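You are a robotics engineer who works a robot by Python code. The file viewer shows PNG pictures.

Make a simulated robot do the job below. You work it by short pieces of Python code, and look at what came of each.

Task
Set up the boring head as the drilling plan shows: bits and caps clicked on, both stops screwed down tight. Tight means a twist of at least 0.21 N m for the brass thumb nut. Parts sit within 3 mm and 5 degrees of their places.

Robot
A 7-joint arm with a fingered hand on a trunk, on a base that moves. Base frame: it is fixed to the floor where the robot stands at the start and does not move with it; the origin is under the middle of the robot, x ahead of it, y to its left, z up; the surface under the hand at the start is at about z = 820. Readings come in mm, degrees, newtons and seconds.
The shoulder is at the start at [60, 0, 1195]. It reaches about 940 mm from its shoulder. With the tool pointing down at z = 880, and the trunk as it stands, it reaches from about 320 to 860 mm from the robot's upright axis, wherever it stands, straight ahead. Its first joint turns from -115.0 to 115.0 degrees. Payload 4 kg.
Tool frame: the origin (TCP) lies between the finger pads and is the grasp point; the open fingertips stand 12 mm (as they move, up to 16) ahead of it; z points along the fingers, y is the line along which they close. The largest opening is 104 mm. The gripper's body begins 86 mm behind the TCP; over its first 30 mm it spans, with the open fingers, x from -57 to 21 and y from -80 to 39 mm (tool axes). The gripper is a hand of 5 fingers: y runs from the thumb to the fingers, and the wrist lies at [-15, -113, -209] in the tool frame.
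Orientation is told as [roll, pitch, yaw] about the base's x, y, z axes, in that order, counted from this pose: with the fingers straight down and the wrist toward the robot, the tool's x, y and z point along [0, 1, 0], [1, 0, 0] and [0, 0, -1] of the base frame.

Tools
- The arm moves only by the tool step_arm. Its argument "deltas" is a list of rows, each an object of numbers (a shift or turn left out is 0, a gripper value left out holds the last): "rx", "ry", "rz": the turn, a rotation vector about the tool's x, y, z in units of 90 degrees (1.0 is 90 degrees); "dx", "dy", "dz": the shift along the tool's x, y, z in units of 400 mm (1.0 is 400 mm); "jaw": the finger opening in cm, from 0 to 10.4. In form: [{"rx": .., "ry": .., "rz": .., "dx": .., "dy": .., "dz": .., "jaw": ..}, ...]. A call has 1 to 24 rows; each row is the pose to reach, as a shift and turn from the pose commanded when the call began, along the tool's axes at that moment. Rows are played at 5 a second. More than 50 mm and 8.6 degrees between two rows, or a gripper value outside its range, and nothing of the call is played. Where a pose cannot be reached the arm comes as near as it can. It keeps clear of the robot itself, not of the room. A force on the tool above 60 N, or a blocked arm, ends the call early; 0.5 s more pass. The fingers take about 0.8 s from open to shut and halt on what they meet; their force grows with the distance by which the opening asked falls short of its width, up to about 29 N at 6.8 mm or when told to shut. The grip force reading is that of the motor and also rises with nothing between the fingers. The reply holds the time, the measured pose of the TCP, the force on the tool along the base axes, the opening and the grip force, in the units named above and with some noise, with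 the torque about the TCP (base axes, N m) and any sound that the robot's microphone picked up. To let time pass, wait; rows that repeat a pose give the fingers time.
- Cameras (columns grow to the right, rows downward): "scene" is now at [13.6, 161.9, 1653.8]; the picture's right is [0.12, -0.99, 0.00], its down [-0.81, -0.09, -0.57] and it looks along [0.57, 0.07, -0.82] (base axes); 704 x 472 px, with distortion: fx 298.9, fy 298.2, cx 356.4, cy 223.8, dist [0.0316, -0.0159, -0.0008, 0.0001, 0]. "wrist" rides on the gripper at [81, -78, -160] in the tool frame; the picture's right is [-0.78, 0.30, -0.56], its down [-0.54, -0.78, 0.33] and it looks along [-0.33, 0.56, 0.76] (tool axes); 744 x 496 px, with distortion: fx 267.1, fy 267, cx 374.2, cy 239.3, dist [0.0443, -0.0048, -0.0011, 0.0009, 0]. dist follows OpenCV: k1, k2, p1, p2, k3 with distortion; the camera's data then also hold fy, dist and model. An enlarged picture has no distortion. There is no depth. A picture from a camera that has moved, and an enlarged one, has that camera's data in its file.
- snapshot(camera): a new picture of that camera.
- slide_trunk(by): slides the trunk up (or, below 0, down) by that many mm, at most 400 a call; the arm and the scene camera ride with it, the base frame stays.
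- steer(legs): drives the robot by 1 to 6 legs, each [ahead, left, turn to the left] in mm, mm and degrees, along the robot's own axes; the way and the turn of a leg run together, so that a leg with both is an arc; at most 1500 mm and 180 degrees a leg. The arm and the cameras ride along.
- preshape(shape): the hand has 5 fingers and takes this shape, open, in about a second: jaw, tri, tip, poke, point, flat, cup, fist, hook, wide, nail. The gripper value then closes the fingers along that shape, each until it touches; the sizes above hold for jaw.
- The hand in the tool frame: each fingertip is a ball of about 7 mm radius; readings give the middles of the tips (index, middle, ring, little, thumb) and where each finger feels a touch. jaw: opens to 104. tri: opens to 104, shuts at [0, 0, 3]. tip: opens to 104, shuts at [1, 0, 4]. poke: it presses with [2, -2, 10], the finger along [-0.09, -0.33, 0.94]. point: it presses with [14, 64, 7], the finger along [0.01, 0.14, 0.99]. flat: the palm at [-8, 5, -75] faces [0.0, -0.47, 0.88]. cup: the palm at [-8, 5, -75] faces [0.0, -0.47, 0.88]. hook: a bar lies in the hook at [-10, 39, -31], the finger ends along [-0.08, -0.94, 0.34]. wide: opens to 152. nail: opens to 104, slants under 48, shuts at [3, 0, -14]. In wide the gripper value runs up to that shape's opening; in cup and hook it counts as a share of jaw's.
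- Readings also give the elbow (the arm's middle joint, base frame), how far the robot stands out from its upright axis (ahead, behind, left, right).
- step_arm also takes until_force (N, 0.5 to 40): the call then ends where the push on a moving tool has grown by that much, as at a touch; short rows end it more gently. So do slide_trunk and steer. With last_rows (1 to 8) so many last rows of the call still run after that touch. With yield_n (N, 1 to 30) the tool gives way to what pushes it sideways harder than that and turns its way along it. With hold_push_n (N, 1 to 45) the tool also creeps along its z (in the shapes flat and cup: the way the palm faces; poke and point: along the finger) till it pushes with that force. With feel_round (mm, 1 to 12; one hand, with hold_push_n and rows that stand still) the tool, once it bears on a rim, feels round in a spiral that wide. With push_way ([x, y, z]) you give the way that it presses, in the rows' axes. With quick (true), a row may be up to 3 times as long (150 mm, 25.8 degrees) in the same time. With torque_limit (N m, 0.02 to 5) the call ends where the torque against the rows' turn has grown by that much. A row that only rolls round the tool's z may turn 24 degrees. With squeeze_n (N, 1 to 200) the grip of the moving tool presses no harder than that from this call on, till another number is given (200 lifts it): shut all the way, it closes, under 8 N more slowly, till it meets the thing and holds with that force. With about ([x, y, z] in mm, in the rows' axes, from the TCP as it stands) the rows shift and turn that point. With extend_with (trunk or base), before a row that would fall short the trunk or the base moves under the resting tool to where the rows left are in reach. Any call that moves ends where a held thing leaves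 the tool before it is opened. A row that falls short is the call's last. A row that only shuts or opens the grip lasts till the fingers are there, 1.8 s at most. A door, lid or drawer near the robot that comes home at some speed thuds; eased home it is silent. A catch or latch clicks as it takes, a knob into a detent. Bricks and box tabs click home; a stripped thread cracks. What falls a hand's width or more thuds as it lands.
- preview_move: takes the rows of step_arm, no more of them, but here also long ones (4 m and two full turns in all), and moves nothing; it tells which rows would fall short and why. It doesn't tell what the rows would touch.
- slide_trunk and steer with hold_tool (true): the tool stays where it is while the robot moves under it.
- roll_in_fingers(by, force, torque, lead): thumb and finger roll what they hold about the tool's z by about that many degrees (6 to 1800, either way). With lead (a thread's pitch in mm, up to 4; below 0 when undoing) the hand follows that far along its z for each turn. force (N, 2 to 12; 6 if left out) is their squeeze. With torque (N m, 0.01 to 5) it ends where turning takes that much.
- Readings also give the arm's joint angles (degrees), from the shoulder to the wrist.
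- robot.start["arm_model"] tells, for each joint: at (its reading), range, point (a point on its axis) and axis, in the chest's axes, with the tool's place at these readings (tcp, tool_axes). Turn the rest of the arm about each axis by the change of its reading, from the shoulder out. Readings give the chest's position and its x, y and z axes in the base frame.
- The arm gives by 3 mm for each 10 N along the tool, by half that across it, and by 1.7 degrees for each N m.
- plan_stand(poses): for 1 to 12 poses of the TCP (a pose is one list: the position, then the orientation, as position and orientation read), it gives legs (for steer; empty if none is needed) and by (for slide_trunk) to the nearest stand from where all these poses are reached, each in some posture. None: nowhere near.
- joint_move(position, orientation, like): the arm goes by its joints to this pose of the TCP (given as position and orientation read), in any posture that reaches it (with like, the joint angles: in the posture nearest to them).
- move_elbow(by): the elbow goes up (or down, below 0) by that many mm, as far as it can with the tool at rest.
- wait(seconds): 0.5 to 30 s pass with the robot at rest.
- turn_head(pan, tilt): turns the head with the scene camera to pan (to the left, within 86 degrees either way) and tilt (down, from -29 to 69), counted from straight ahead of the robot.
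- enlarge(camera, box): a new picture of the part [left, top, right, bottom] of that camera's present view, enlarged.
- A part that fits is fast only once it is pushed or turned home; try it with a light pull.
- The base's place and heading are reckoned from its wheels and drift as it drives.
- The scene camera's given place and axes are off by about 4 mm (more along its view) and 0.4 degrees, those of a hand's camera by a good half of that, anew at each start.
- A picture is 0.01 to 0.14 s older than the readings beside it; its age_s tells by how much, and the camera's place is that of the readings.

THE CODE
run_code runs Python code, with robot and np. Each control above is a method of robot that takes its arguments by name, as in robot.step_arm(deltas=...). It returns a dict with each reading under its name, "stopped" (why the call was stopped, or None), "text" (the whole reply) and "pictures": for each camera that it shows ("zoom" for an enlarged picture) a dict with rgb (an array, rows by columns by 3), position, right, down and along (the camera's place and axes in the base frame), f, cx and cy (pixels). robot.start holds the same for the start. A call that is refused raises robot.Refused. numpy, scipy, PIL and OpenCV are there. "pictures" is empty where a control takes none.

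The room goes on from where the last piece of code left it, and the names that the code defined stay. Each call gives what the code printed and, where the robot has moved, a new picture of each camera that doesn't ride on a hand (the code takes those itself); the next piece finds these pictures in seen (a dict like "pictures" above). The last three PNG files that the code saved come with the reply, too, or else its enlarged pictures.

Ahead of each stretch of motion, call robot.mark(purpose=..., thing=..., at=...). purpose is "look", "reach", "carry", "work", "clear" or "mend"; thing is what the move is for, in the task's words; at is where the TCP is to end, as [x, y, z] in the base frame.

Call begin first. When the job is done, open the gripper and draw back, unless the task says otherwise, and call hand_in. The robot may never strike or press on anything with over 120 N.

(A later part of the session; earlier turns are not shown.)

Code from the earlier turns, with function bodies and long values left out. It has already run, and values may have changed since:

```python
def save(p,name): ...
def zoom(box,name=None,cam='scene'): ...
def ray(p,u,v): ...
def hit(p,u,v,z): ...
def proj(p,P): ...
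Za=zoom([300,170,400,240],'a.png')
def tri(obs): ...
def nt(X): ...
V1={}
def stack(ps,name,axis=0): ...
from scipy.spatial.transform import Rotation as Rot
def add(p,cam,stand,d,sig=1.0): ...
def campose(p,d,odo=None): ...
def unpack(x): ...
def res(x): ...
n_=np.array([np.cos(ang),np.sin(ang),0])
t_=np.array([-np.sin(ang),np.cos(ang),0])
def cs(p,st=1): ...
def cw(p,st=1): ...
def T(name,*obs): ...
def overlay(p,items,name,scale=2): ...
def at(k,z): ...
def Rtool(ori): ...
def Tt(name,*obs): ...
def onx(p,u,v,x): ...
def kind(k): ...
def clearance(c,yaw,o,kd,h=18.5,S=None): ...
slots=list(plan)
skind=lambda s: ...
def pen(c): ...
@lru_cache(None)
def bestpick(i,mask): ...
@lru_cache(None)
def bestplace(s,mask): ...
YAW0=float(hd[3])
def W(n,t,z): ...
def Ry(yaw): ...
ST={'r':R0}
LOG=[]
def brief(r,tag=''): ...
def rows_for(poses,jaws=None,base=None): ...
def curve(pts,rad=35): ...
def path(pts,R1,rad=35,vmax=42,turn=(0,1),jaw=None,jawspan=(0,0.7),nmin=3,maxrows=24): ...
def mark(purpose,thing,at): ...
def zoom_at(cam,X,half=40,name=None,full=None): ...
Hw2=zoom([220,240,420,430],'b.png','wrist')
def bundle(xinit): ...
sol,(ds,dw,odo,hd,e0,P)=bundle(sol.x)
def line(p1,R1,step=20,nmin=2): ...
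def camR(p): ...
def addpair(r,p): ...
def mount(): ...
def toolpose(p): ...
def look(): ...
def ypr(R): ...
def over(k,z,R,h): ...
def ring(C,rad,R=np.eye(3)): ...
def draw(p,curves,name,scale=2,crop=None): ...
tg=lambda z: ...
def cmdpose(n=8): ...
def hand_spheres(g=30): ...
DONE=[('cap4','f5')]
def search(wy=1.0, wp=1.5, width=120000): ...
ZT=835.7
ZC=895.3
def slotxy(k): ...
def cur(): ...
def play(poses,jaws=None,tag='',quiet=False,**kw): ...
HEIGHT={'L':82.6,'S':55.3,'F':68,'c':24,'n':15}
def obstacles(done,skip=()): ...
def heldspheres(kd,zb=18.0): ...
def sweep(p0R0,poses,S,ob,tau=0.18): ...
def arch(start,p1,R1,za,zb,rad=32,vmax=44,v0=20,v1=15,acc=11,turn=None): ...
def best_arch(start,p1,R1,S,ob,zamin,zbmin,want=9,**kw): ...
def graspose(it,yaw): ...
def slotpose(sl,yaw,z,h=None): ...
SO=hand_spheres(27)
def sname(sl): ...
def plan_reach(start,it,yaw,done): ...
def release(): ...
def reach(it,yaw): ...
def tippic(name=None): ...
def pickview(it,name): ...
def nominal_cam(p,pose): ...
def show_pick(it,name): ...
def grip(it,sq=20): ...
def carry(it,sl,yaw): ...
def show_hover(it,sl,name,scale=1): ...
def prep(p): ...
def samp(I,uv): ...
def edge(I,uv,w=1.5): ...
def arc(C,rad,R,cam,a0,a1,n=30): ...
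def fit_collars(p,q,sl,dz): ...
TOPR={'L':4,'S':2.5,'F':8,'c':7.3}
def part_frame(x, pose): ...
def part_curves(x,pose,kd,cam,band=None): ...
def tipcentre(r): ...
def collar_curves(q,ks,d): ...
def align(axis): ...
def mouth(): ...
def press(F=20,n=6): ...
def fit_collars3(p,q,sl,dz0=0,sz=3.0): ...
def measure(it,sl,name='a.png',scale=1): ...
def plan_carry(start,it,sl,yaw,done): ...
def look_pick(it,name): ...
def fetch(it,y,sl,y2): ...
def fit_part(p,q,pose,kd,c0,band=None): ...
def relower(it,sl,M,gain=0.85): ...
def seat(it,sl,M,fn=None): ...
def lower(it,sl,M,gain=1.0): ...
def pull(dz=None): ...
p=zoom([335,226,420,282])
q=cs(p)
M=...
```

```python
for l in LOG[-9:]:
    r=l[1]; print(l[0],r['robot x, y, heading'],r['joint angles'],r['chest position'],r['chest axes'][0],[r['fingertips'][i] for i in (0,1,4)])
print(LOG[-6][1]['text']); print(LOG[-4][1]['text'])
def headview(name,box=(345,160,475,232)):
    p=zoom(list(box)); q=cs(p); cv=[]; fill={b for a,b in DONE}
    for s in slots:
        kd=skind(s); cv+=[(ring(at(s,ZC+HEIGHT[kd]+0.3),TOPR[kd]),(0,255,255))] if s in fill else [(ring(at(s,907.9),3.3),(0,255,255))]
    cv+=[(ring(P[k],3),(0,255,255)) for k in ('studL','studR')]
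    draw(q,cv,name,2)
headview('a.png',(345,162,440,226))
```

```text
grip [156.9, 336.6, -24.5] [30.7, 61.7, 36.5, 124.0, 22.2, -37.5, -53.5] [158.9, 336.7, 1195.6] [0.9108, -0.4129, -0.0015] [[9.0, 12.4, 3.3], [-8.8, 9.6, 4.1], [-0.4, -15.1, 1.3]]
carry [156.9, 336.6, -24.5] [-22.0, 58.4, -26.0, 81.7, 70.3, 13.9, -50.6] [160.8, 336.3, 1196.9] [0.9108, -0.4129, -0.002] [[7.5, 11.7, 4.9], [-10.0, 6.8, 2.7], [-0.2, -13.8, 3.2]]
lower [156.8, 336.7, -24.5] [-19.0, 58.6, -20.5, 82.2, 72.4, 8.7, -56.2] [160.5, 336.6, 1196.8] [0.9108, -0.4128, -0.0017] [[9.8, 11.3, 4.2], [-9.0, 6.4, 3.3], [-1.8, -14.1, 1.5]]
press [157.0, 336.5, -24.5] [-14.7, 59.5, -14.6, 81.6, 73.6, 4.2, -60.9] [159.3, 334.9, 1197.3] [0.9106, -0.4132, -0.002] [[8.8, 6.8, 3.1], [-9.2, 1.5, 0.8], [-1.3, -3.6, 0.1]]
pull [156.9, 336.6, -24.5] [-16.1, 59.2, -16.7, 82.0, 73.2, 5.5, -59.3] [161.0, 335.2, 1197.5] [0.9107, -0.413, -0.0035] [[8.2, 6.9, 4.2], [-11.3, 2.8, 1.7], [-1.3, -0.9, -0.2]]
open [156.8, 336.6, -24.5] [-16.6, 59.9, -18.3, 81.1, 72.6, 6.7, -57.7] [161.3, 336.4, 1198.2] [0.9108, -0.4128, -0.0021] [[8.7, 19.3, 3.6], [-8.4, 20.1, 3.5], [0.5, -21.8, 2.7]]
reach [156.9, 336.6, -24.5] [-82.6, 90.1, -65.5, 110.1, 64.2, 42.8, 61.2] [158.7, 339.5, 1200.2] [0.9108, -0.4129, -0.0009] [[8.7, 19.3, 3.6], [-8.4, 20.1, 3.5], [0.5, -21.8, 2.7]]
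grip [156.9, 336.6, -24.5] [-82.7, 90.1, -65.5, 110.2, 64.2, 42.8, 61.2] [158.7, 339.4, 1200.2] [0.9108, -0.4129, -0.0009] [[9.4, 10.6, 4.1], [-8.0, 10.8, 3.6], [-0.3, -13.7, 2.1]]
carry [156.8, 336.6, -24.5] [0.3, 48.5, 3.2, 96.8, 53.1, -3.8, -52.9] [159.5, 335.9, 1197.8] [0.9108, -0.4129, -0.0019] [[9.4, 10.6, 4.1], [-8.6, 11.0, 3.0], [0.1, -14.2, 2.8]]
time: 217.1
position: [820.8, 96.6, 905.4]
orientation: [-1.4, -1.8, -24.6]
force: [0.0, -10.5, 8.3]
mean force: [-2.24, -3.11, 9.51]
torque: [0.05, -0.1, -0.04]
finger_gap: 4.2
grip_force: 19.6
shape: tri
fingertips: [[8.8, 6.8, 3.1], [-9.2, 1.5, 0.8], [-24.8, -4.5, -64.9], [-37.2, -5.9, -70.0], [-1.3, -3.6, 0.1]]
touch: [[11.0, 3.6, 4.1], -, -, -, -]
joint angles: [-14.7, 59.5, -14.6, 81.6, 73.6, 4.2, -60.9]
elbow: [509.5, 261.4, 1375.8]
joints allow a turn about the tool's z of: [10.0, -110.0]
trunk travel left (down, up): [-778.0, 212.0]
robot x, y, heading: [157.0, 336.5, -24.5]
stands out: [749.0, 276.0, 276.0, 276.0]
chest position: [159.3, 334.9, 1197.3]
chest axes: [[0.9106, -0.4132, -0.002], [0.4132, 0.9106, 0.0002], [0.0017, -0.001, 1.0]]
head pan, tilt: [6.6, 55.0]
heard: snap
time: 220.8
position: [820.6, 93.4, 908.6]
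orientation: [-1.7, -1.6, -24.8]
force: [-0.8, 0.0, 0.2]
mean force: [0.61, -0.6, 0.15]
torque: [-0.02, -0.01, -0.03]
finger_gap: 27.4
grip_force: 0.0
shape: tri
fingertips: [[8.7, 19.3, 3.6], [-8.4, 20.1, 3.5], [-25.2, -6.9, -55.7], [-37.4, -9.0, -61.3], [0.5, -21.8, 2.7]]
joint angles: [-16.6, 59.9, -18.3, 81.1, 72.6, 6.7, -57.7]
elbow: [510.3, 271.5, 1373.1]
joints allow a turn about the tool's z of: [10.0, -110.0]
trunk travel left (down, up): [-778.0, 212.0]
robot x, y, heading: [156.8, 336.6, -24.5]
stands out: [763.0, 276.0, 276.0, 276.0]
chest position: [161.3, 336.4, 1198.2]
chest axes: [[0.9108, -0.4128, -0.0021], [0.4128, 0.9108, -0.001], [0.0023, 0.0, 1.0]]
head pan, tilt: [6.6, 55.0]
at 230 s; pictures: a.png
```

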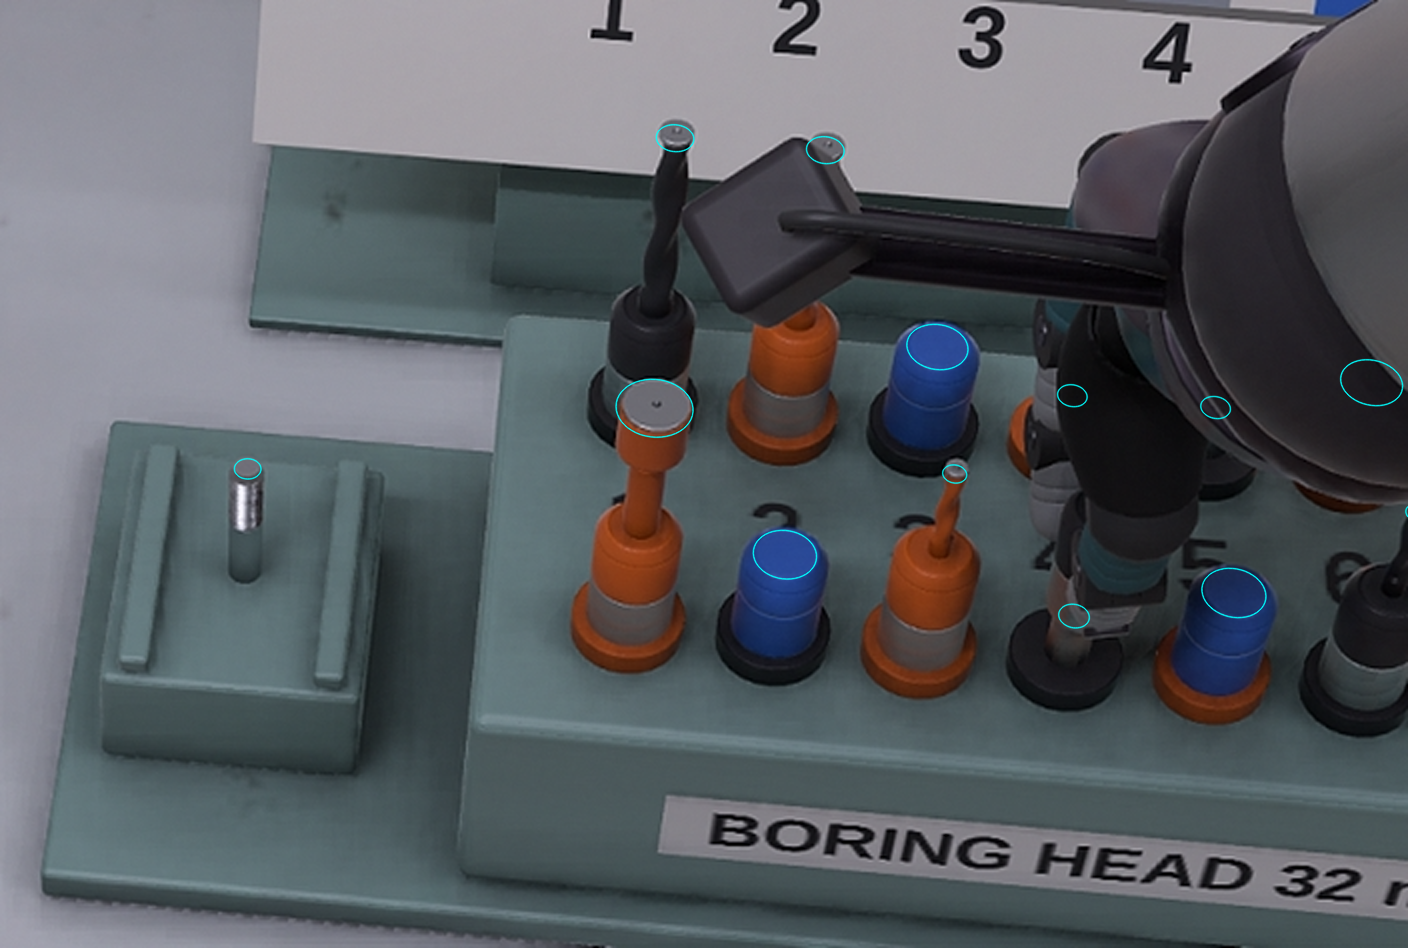

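```python
def seat(it,sl,M,fn=None):
    h=(fn or lower)(it,sl,M); early='snap' in ST['r']['text']
    if not early and not (-1<h<10.6): print('NOT ENTERED?'); return False
    r=press(10,4) if early else press(16.5,7)
    if 'snap' not in r['text'] and not early: print('NO SNAP'); return False
    if np.linalg.norm((np.array(r['position'])-cur()[0])[:2])>4: print('SLID'); return False
    if not pull(): print('PULL?'); return False
    DONE.append((it,sl)); return True
M['d']=M['d']*1.3
if seat('BL1','f4',M): M=fetch('OS1',0,'b4',-10)
print(ST['r']['joint angles'],nt(np.array(ST['r']['elbow'])))
```

```text
lower   t=231.6 [640.  402.9 921.5] -cmd [-0.7 -0.5 -3. ] rpy [ 1.8 -1.   0. ] F [-1.3  0.7 -4.6] gap 8.9 grip 20.0 ["stopped in row 8: the force on the tool changed by as much as was asked; the commanded pose now lies on the row's line, as far along as the tool got"] 
   mouth above collar 7.5
press   t=233.4 [640.1 403.  915.1] -cmd [-0.6 -0.4  7.5] rpy [ 1.8 -1.5  0. ] F [-3.8  1.1  9.4] gap 9.2 grip 19.8 ['heard: snap'] 
   mouth 1.1 end force [-5.5  0.6 15.4]
pull    t=234.5 [640.4 402.9 917.5] -cmd [-0.3 -0.4 -2.3] rpy [ 1.7 -1.1 -0.1] F [-1.7 -0.7 -7.8] gap 8.6 grip 20.3  
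   dz 12.2 mouth 3.5
open    t=237.2 [640.4 403.5 917.6] -cmd [-0.3  0.1 -2.2] rpy [ 1.8 -1.4  0. ] F [-0.6 -0.5 -0.5] gap 28.6 grip 0.0  
reach OS1 14 (15.1, 'f5') (np.float64(994.9), np.float64(910.0))
reach   t=240.4 [474.8 462.9 855.6] -cmd [ 0.9 -0.1  1.6] rpy [-0.2  0.1  0. ] F [-0.4 -0.8  0.7] gap 28.7 grip 0.1  
grip    t=242.0 [473.9 463.  855.9] -cmd [ 0.  -0.   1.9] rpy [-0.1  0.1  0. ] F [-0.1 -0.   0.5] gap 10.9 grip 13.6  
   tips [[10.1, 10.7, 3.7], [-8.1, 11.8, 3.1], [0.1, -13.8, 2.9]] ['touch: [[6.4, 7.0, 4.4], [-5.8, 7.5, 2.7], -, -, [0.8, -9.1, 3.0]]']
carry OS1 b4 16 (13.1, 'b3') [919, 1012]
carry   t=245.9 [705.7 402.  932.3] -cmd [ 0.9 -1.2  0.7] rpy [ -0.2   0.  -10. ] F [ 0.5  0.2 -0.8] gap 11.0 grip 13.8  
   tips [[8.3, 10.2, 4.3], [-9.1, 11.2, 2.2], [0.1, -13.8, 2.9]]
   collars off [0.3 1.  0.1] (0.0, -65) tips centre [-1.    0.27] part [-0.05 -0.43  1.    2.44  0.46] score -48.7 bottom-pin [ -1.   -1.1 912.7]
[4.0, 55.5, 12.4, 82.3, 107.8, -16.7, -104.6] [ 355.1  353.2 1392.3]
at 246 s; pictures: scene, b.png, a.png
```

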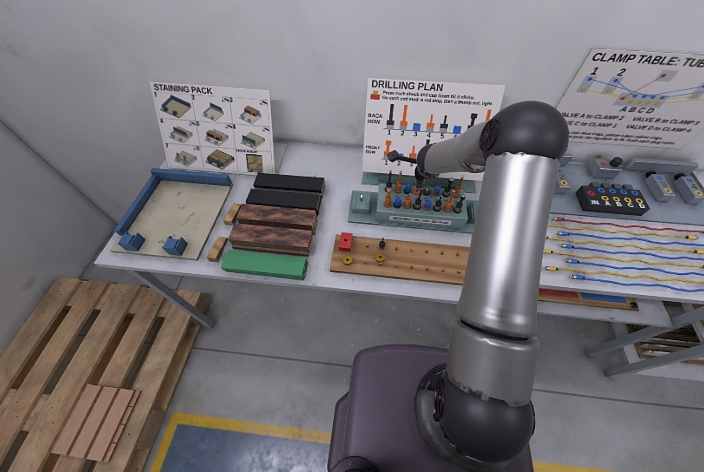

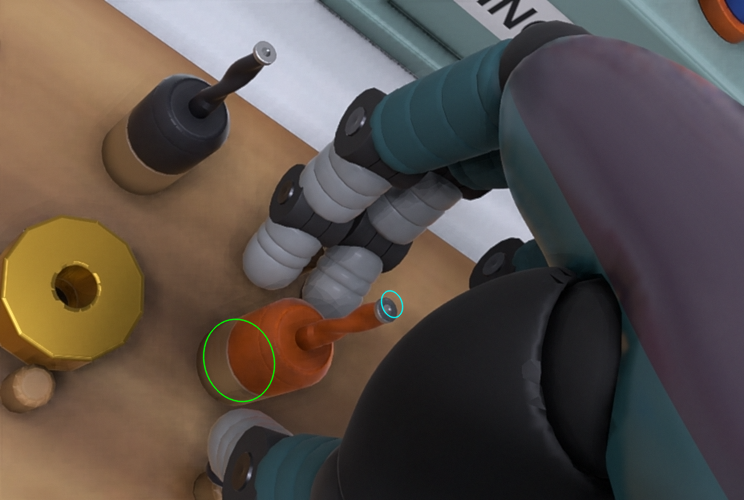

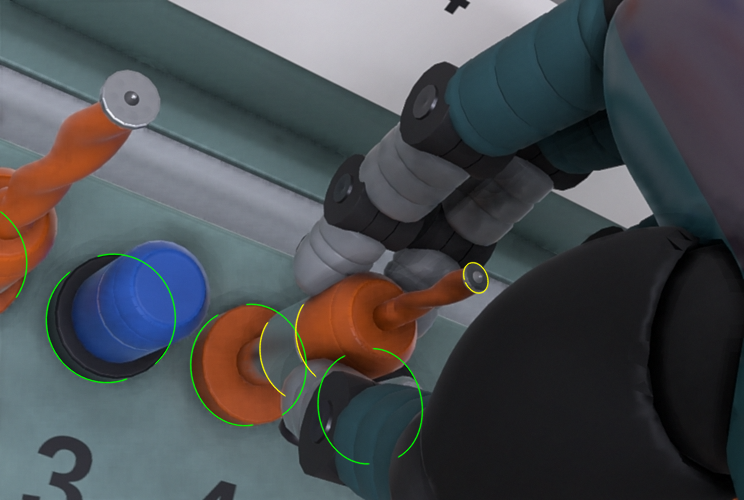

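```python
if seat('OS1','b4',M): M=fetch('BS1',45,'b5',5)
print(ST['r']['joint angles'],nt(np.array(ST['r']['elbow'])))
```

```text
lower   t=247.7 [704.5 404.6 928. ] -cmd [-0.8  0.7 -0.8] rpy [  0.9  -2.2 -10. ] F [ 0.8  0.4 -0.9] gap 9.3 grip 19.2 ["stopped in row 6: the force on the tool changed by as much as was asked; the commanded pose now lies on the row's line, as far along as the tool got"] 
   mouth above collar 13.9
NOT ENTERED?
[-2.8, 54.8, 1.9, 84.3, 102.6, -9.2, -92.7] [ 351.8  382.2 1398.4]
at 248 s; pictures: scene
```

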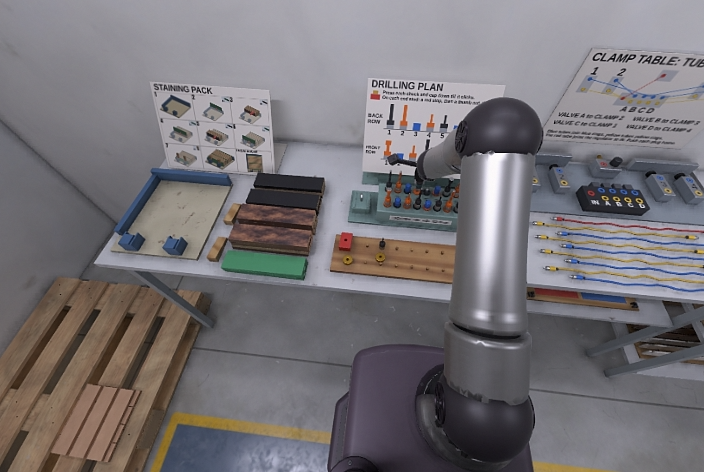

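```python
M=measure('OS1','b4',scale=2); print(nt(toolpose(M['p'])[0]),nt(cur()[0])); B,R=part_frame(M['x'],cur()); print('axis',nt(R[:,2]*57.3))
```

```text
collars off [0.5 1.  0.4] (0.3, -65) tips centre [-1.2   0.23] part [-0.54 -0.44 -0.71  2.49  0.18] score -55.1 bottom-pin [  0.1  -0.1 909.8]
[704.1 402.5 928.7] [705.3 404.  928.8]
axis [-0.2 -1.7 57.3]
at 248 s; pictures: a.png
```

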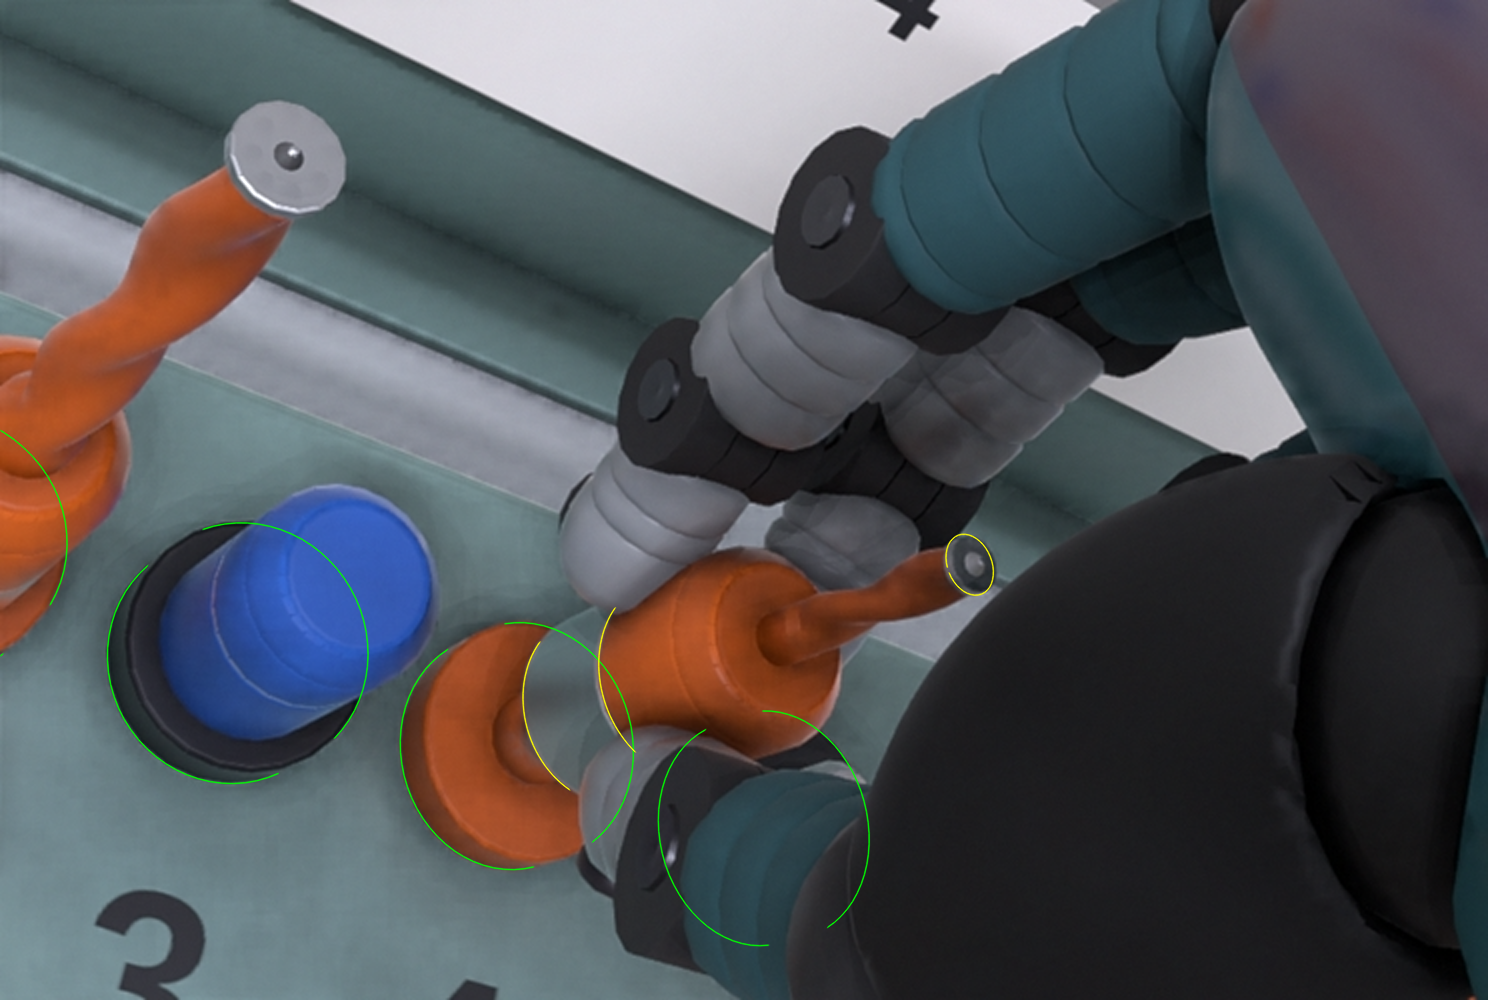

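```python
M['d']=M['d']+(-0.3*n_+0.5*t_)
ok=seat('OS1','b4',M,relower); print(ok)
if ok: M=fetch('BS1',45,'b5',5)
print(ST['r']['joint angles'],nt(np.array(ST['r']['elbow'])))
```

```text
relower t=249.7 [704.9 405.9 921.1] -cmd [-0.4  1.8 -1. ] rpy [ 0.9 -2.2 -9.9] F [-2.2  1.  -0.5] gap 9.2 grip 19.9 ["stopped in row 8: the force on the tool changed by as much as was asked; the commanded pose now lies on the row's line, as far along as the tool got"] 
   mouth above collar 7.3
press   t=251.5 [704.8 404.7 915.3] -cmd [-0.3  0.5  7.7] rpy [  1.1  -2.6 -10.2] F [-3.9  1.  10.4] gap 9.8 grip 20.5 ['heard: snap'] 
   mouth 1.5 end force [-4.2  0.5 14.1]
pull    t=253.0 [708.  412.1 919.9] -cmd [2.9 7.8 0.3] rpy [ 1.2 -2.3 -9.5] F [-1.2  2.5 -6.2] gap 11.0 grip 19.6  
   dz 12.0 mouth 6.1
PULL?
False
[-4.7, 56.0, -0.3, 83.8, 99.9, -7.7, -88.3] [ 356.3  394.5 1395.2]
at 253 s; pictures: scene
```

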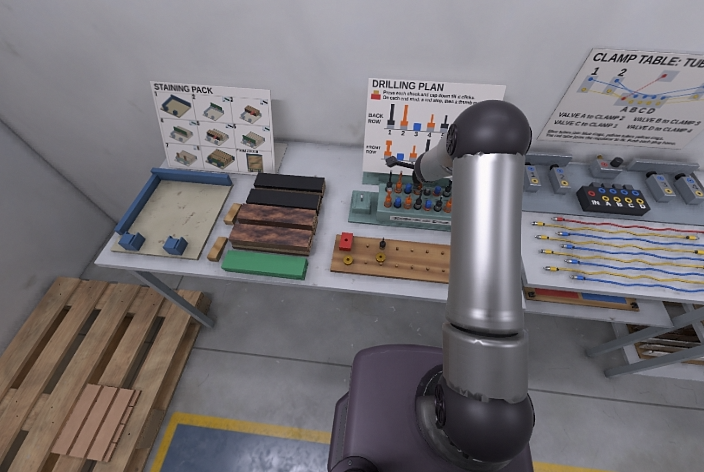

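```python
print(ST['r']['text']); p=zoom([295,205,455,335],'a.png','wrist'); tp=toolpose(p); print(nt(tp[0]),ypr(tp[1])); pc=cmdpose(); print(nt(pc[0]),ypr(pc[1]),nt(cur()[0]))
headview('b.png',(375,162,460,220))
```

```text
time: 253.0
position: [814.6, 86.5, 919.9]
orientation: [1.2, -2.3, -33.6]
force: [9.6, 4.6, -3.7]
mean force: [-0.06, 2.75, -6.15]
torque: [-0.02, -0.01, -0.02]
finger_gap: 11.0
grip_force: 19.6
shape: tri
fingertips: [[3.2, 3.6, 1.2], [-7.3, 12.1, 3.8], [-26.2, -4.4, -66.0], [-36.9, -6.0, -71.0], [5.3, -5.2, -0.7]]
touch: [-, [-8.7, 6.9, 4.1], -, -, -]
joint angles: [-4.7, 56.0, -0.3, 83.8, 99.9, -7.7, -88.3]
elbow: [486.5, 214.3, 1395.2]
joints allow a turn about the tool's z of: [110.0, -10.0]
trunk travel left (down, up): [-777.0, 213.0]
robot x, y, heading: [157.0, 336.7, -24.4]
stands out: [750.0, 276.0, 276.0, 276.0]
chest position: [162.0, 337.1, 1196.5]
chest axes: [[0.9113, -0.4118, -0.0028], [0.4118, 0.9113, -0.0019], [0.0033, 0.0005, 1.0]]
head pan, tilt: [6.6, 55.0]
[706.7 412.1 918.9] [ 1.25 -2.32 -9.52]
[705.  404.3 919.5] [  0.97  -2.37 -10.03] [705.1 404.3 919.6]
at 253 s; pictures: scene, a.png, b.png
```

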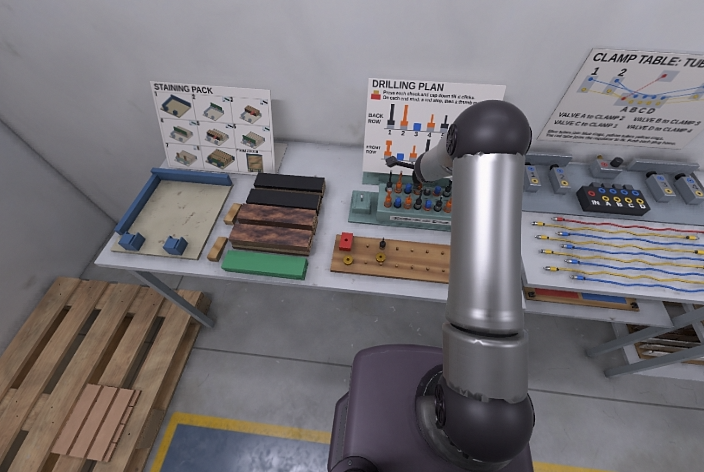

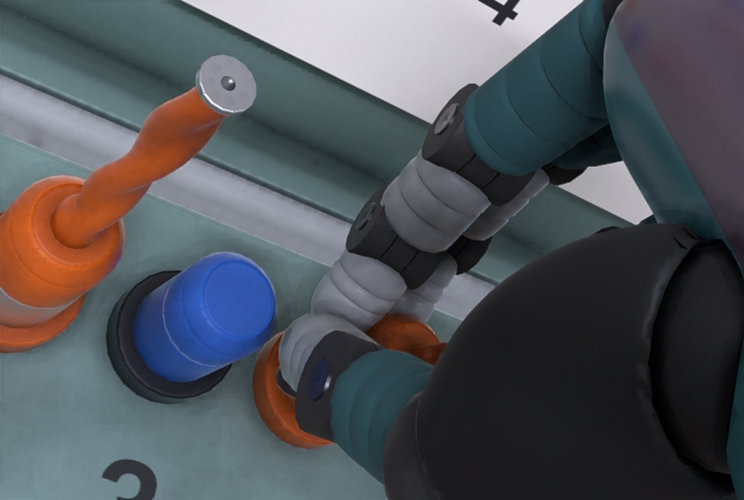

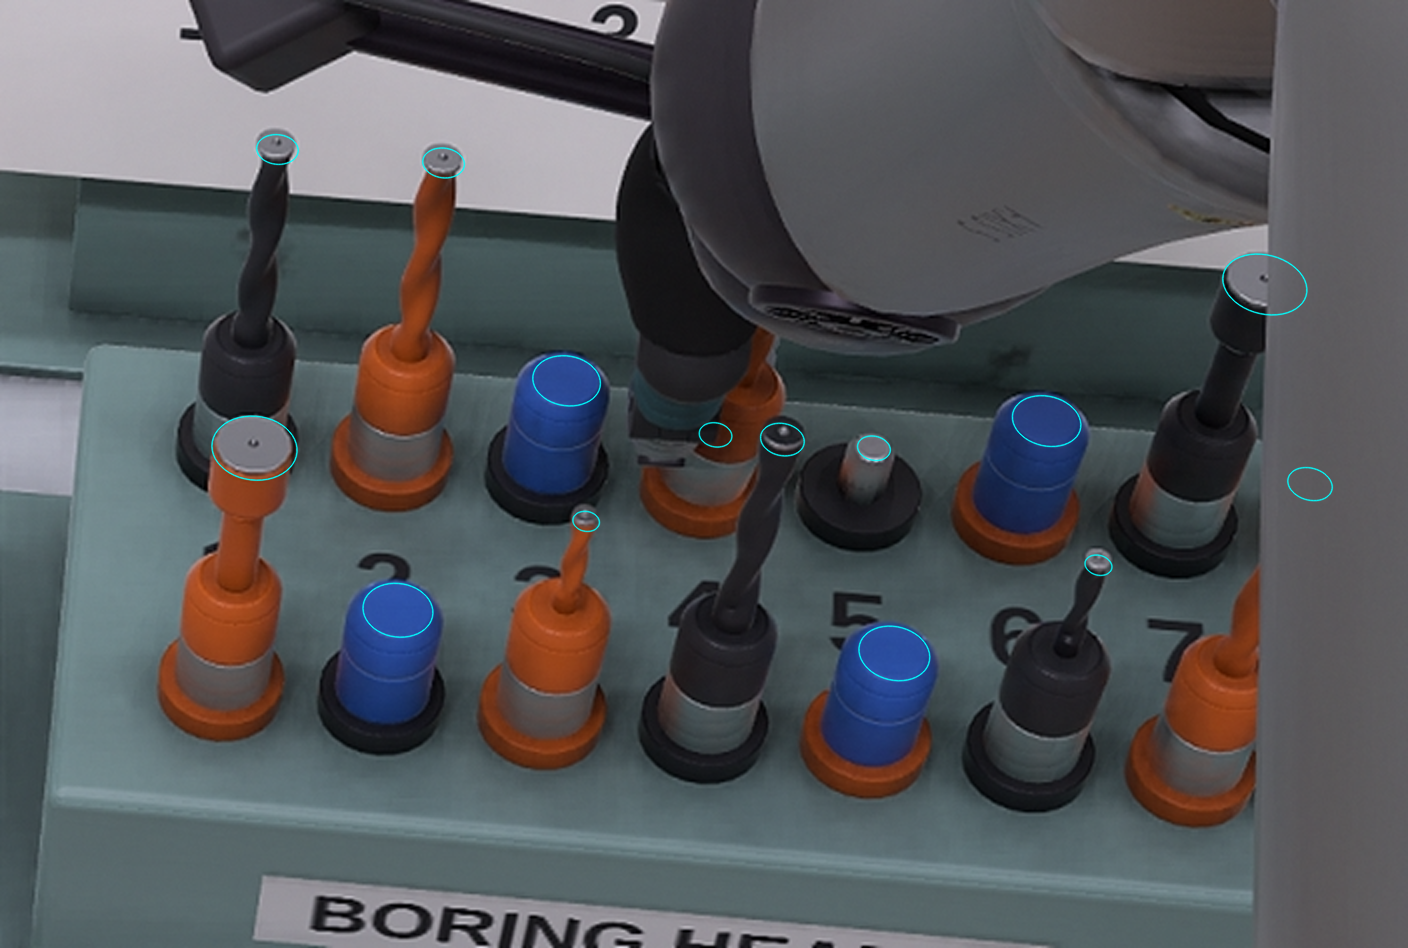

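```python
DONE.append(('OS1','b4')); r=release(); p=zoom([295,205,455,335],'a.png','wrist'); print(nt(toolpose(p)[0]))
M=measure('OS1','b4','c.png')
```

```text
open    t=255.3 [708.8 410.8 922.5] -cmd [3.7 6.5 2.9] rpy [ 1.1 -2.4 -9.6] F [ 1.4  1.  -0.5] gap 27.7 grip 0.1  
[708.2 411.1 919.6]
   collars off [-4.1 -5.4 -1.3] (-1.0, -58) tips centre [-0.28  1.01] part [ 0.13  0.87 -2.9  -3.77  0.23] score -24.3 bottom-pin [  7.6   7.3 902.5]
at 255 s; pictures: scene, a.png, c.png
```

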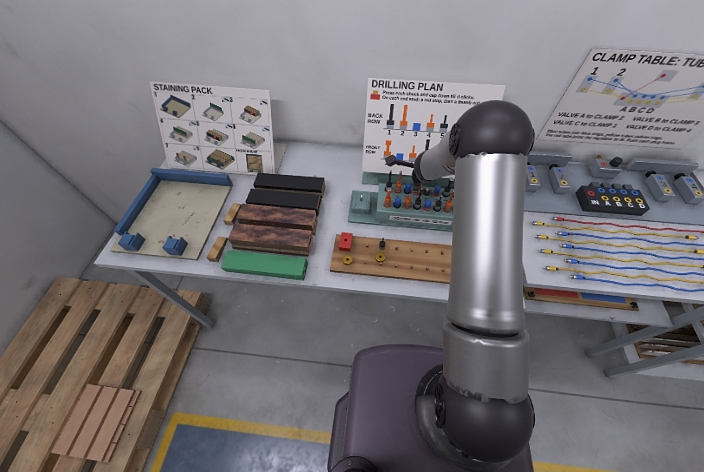

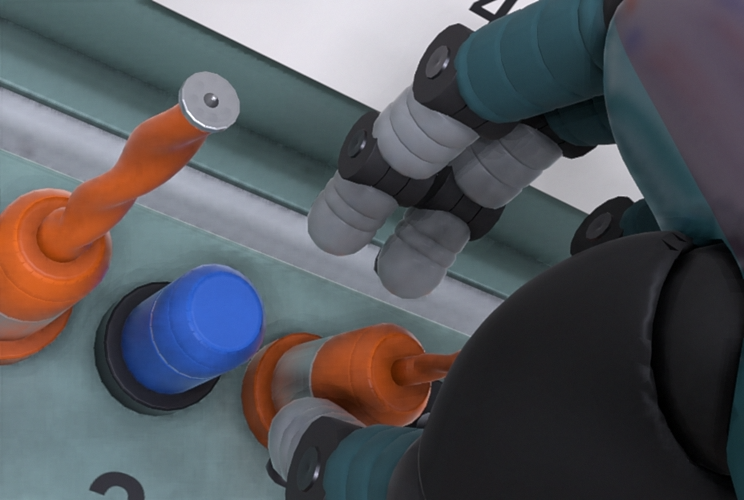

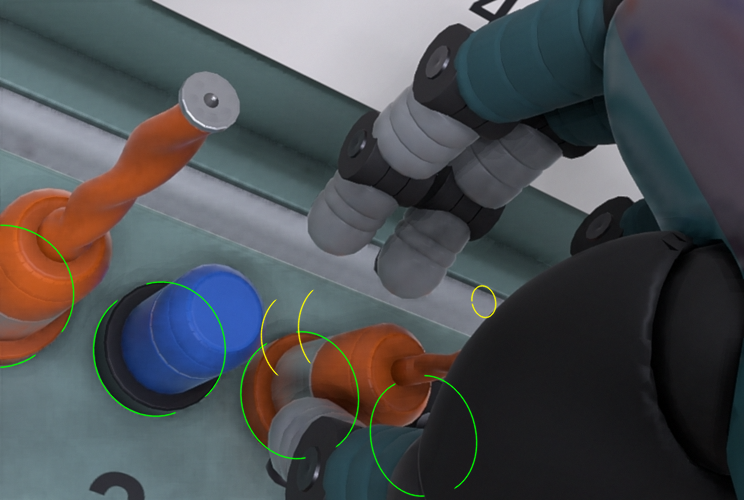

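```python
def fetch2(it,y,sl,y2):
    r=reach(it,y); look_pick(it,'b.png')
    if r['stopped'] or np.linalg.norm(r['force'])>3.5 or np.linalg.norm(np.array(r['position'])-cur()[0])>4: print('CHECK REACH'); return None
    r=grip(it)
    if not(9<r['finger_gap']<20 and r['grip_force']>9): print('CHECK GRIP'); return None
    r=carry(it,sl,y2)
    if r['stopped']: return None
    return measure(it,sl,scale=1)
M=fetch2('BS1',45,'b5',5)
print(ST['r']['joint angles'],nt(np.array(ST['r']['elbow'])))
```

```text
reach BS1 16 (9.4, 'n') (np.float64(987.5999999999999), np.float64(910.0))
reach   t=259.1 [509.1 503.3 854.1] -cmd [0.8 0.1 0.1] rpy [-0.3  0.1 44.8] F [-0.2  0.8  0. ] gap 27.6 grip 0.0  
grip    t=260.3 [508.5 502.8 853.4] -cmd [ 0.3 -0.4 -0.6] rpy [-0.3  0.1 44.8] F [ 0.  -0.1  0.5] gap 10.3 grip 13.7  
   tips [[8.9, 12.4, 4.1], [-9.0, 10.3, 4.3], [0.2, -13.8, 3.1]] ['touch: [[6.9, 8.2, 3.8], [-5.7, 6.3, 3.5], -, -, [1.3, -9.5, 2.8]]']
carry BS1 b5 16 (10.1, 'n') [939, 1012]
carry   t=264.2 [705.1 370.  931.6] -cmd [ 0.2 -0.5  0. ] rpy [0.1 0.1 5. ] F [-0.3 -1.1 -0.8] gap 7.8 grip 13.8  
   tips [[10.0, 12.7, 4.9], [-8.0, 9.1, 4.3], [-0.4, -13.3, 3.1]]
   collars off [0.5 0.3 0.3] (0.0, -66) tips centre [3.05 0.67] part [2.58 0.17 0.83 2.46 0.06] score -61.8 bottom-pin [ -0.7   1.5 913. ]
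[-8.3, 56.3, -16.8, 81.8, 72.6, 15.8, -68.4] [ 355.3  413.5 1389. ]
at 264 s; pictures: scene, b.png, a.png
```

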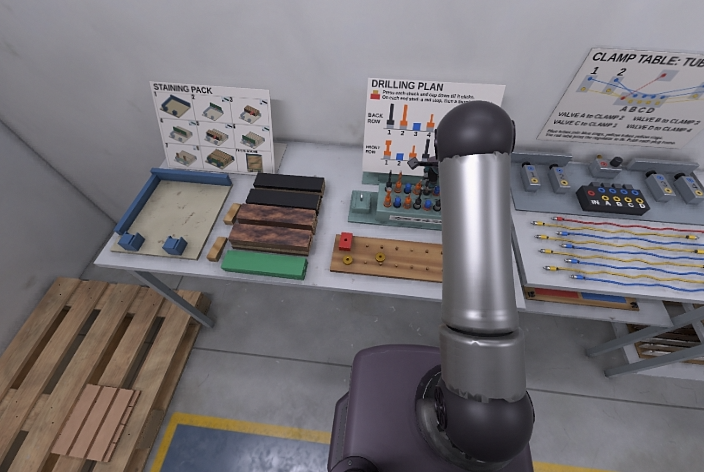

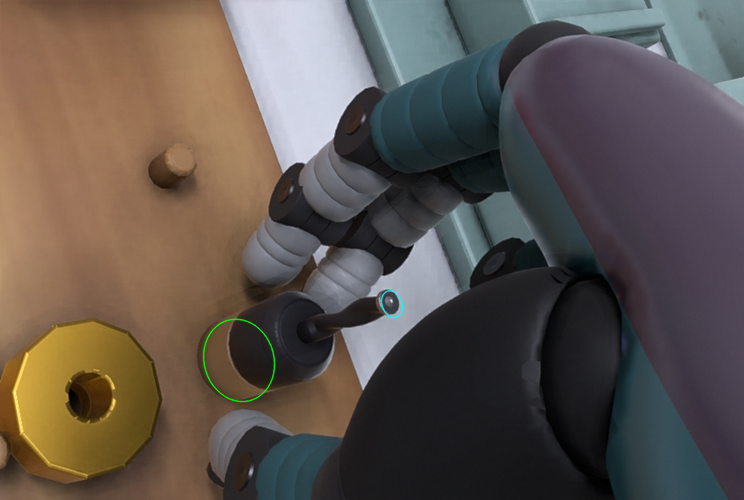

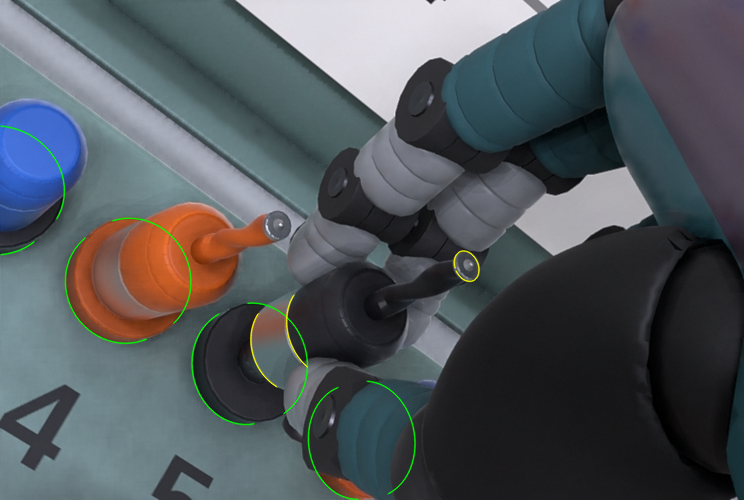

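```python
_play=play
def play(poses,jaws=None,tag='',**kw):
    if tag=='lower': kw['squeeze_n']=14
    return _play(poses,jaws,tag,**kw)
ok=seat('BS1','b5',M); print(ok, ST['r']['fingertips']); play=_play
tippic('a.png');
```

```text
lower   t=266.0 [705.9 368.  928.4] -cmd [ 1.4 -0.3  0.5] rpy [ 0.7 -2.2  4.9] F [ 0.4 -0.2  0.9] gap 8.4 grip 13.2 ["stopped in row 7: the force on the tool changed by as much as was asked; the commanded pose now lies on the row's line, as far along as the tool got"] 
   mouth above collar 14.8
NOT ENTERED?
False [[9.5, 13.0, 5.0], [-10.0, 9.3, 4.0], [-24.5, -4.2, -65.9], [-37.1, -5.8, -70.4], [0.1, -14.7, 3.9]]
at 266 s; pictures: scene, a.png
```

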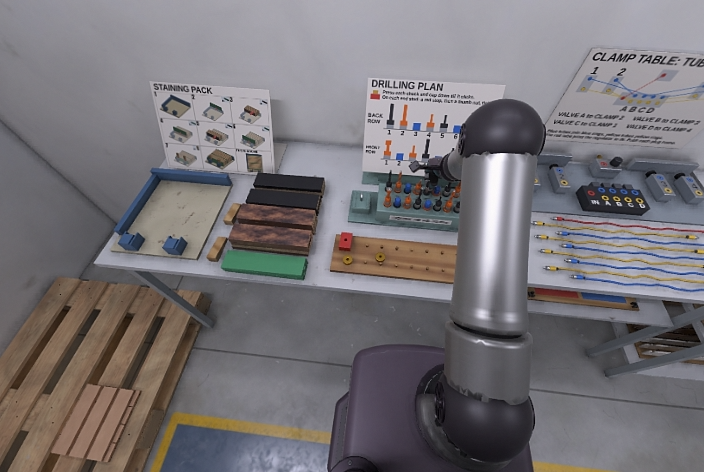

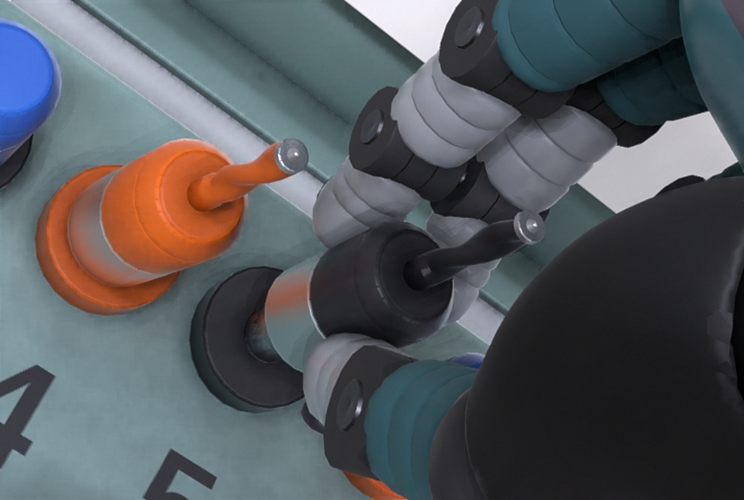

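```python
M=measure('BS1','b5',scale=1); print(nt(toolpose(M['p'])[0]),nt(cur()[0])); B,R=part_frame(M['x'],cur()); print('axis',nt(R[:,2]*57.3))
```

```text
collars off [-0.1  0.1 -0.2] (-0.1, -66) tips centre [1.78 0.44] part [ 1.75  0.03 -0.85  3.74 -0.01] score -57.3 bottom-pin [ -0.2  -0.8 909.8]
[705.  369.2 927.8] [704.5 368.3 927.9]
axis [ 1.4 -1.6 57.3]
at 266 s; pictures: a.png
```

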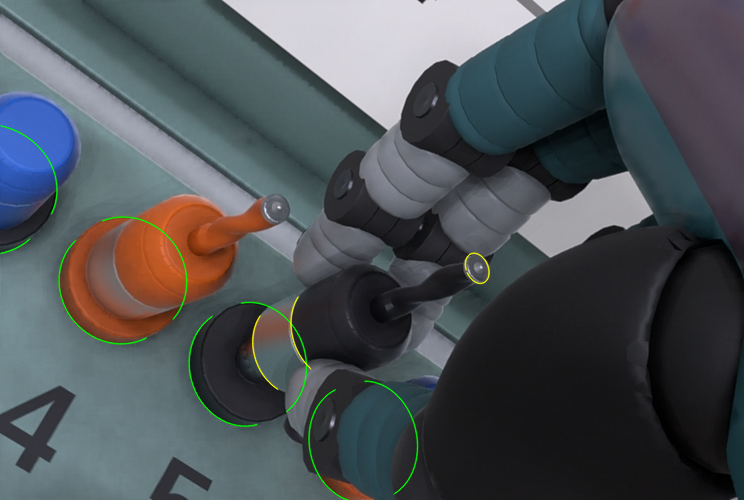

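```python
M['d']=M['d']+(-0.9*n_+1.0*t_)
ok=seat('BS1','b5',M,relower); print(ok, ST['r']['fingertips'])
tippic('a.png');
```

```text
relower t=268.0 [705.1 370.3 920.5] -cmd [ 1.3  0.4 -1.3] rpy [ 0.7 -2.1  4.9] F [-0.9  0.6 -0.4] gap 7.9 grip 13.9 ["stopped in row 8: the force on the tool changed by as much as was asked; the commanded pose now lies on the row's line, as far along as the tool got"] 
   mouth above collar 6.9
press   t=269.8 [703.7 367.9 914.1] -cmd [-0.2 -1.9  7.1] rpy [ 0.9 -2.8  4.7] F [-1.9  0.2 10.3] gap 8.2 grip 13.9 ['heard: snap'] 
   mouth 0.5 end force [ 0.6 -0.7 14.9]
pull    t=271.1 [703.6 370.5 917. ] -cmd [-0.3  0.7 -1.9] rpy [ 0.7 -2.3  4.8] F [-0.2  0.9 -5.5] gap 7.1 grip 14.3  
   dz 11.9 mouth 3.4
True [[10.1, 11.4, 3.6], [-9.3, 9.1, 4.8], [-24.5, -4.2, -65.9], [-37.1, -5.8, -70.4], [0.1, -14.7, 3.9]]
at 271 s; pictures: scene, a.png
```

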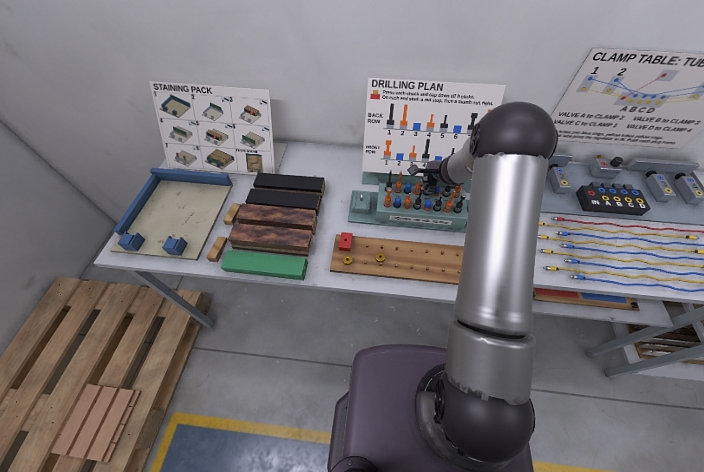

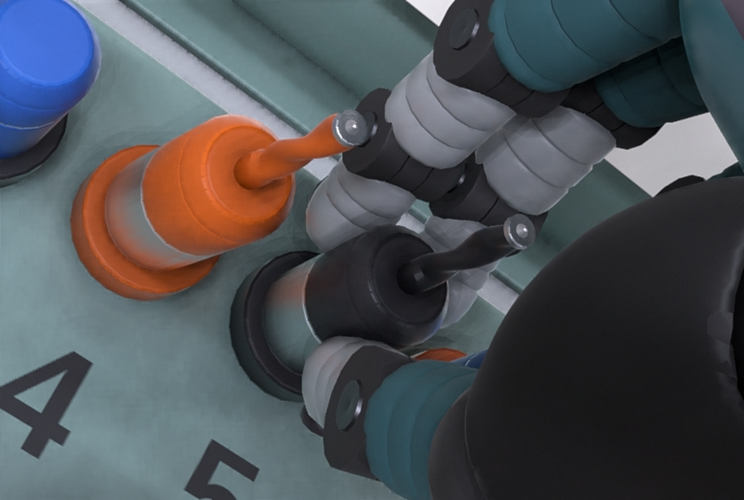

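```python
def quad(p,uv,z):
    Q=np.array([nt(hit(p,u,v,z))[:2]*1.0 for u,v in uv]); Q=np.array([[hit(p,u,v,z)@n_,hit(p,u,v,z)@t_] for u,v in uv])
    e=np.diff(np.vstack([Q,Q[:1]]),axis=0); L=np.linalg.norm(e,axis=1); a=(np.degrees(np.arctan2(e[:,1],e[:,0]))+45)%90-45
    print(Q.mean(0),L,a,(a*L).sum()/L.sum())
quad(cw(Hw2),[(368,344),(518,324),(528,440),(373,479)],857)
quad(cs(V1['tr']),[(446,103),(537,103),(575,228),(481,228)],857)
quad(cs(V1['tl']),[(106,77),(193,85),(176,202),(84,193)],857)
quad(cs(Za,0),[(181,59),(237,85),(178,152),(122,124)],857)
print(nt(P['stopR']),nt(P['stopL']),nt(P['studR']),nt(P['studL']))
p=zoom([335,245,395,275],'a.png'); Pn=p
p=zoom([350,185,376,205],'b.png'); Pst=p
```

```text
[512.34 169.82] [55.86 35.41 55.11 35.83] [6.4  7.26 6.81 8.45] 7.093259244466563
[512.01 169.53] [35.74 55.12 35.65 55.12] [6.35 6.   6.35 6.08] 6.16222275925023
[510.29 619.24] [35.76 55.47 36.6  55.37] [ 0.08 -0.18 -0.09 -1.05] -0.3753057895656827
[511.27 618.85] [36.33 55.08 36.23 54.48] [-0.56 -0.41 -1.5  -0.31] -0.6267234791027197
[512.7 169.2 856.9] [510.8 619.8 857. ] [671.3 188.  897.6] [672.2 587.  897.5]
at 271 s; pictures: a.png, b.png
```

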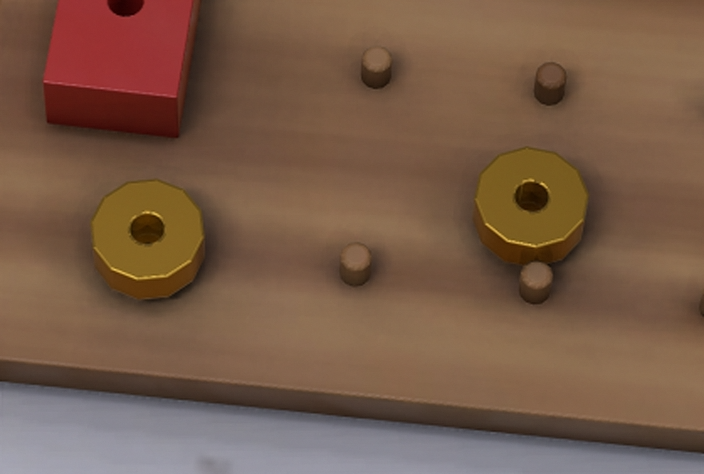

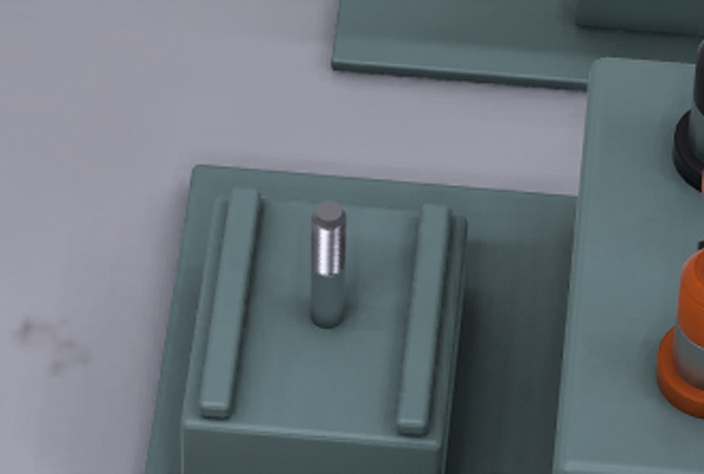

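```python
release()
HST=15.8
gR=W(512.4,169.4,ZT+HST); RR=Ry(6.5)
ob=[o for o in obstacles(DONE,skip=('b5',)) if o[3]!='st']
ps,c,za,zb=best_arch(cur(),gR,RR,SO,ob,ZC+55.3+17,880,want=13); print(len(ps),c,za,zb)
k=next(i for i,(p,R) in enumerate(ps) if p@n_<615); jaws=[None if i<k else 7.0 for i in range(len(ps))]
S70=hand_spheres(70); print(k,nt(ps[k][0]),sweep(ps[k],ps[k+1:],S70,ob))
mark('reach','red stop',gR); r=play(ps,jaws,'reach'); print(r['fingertips'])
def box_curves(C,R,top=True):
    cv=[]
    for z in (0,21.2):
        cv.append(np.array([C+R@np.array([a*27.65,b*17.9,z]) for a,b in [(-1,-1),(-1,1),(1,1),(1,-1),(-1,-1)]]))
    cv.append(ring(C+R[:,2]*21.2,5,R)); return cv
def Rz(y): return Rot.from_euler('z',YAW0+y,degrees=True).as_matrix()
p=zoom([280,195,470,360],None,'wrist'); draw(nominal_cam(p,cur()),[(c,(0,255,0)) for c in box_curves(W(512.4,169.4,ZT),Rz(6.5))],'a.png',1);
```

```text
open    t=273.4 [703.4 370.5 916.9] -cmd [-0.5  0.7 -2. ] rpy [ 0.8 -2.4  4.8] F [-0.1  0.  -1.2] gap 27.6 grip 0.0  
17 (8.0, 'b7') 987.5999999999999 960
7 [585.8 246.2 996.2] (26.4, 'f8')
reach   t=277.9 [512.  171.5 851.3] -cmd [-0.4  2.1 -0.2] rpy [ 0.1 -0.2  6.2] F [-0.1  0.4 -0.6] gap 70.4 grip 0.0  
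[[8.7, 42.0, 4.5], [-9.3, 42.6, 4.8], [-24.4, -6.9, -55.8], [-36.1, -9.6, -62.1], [0.3, -42.8, 2.8]]
at 278 s; pictures: scene, a.png
```

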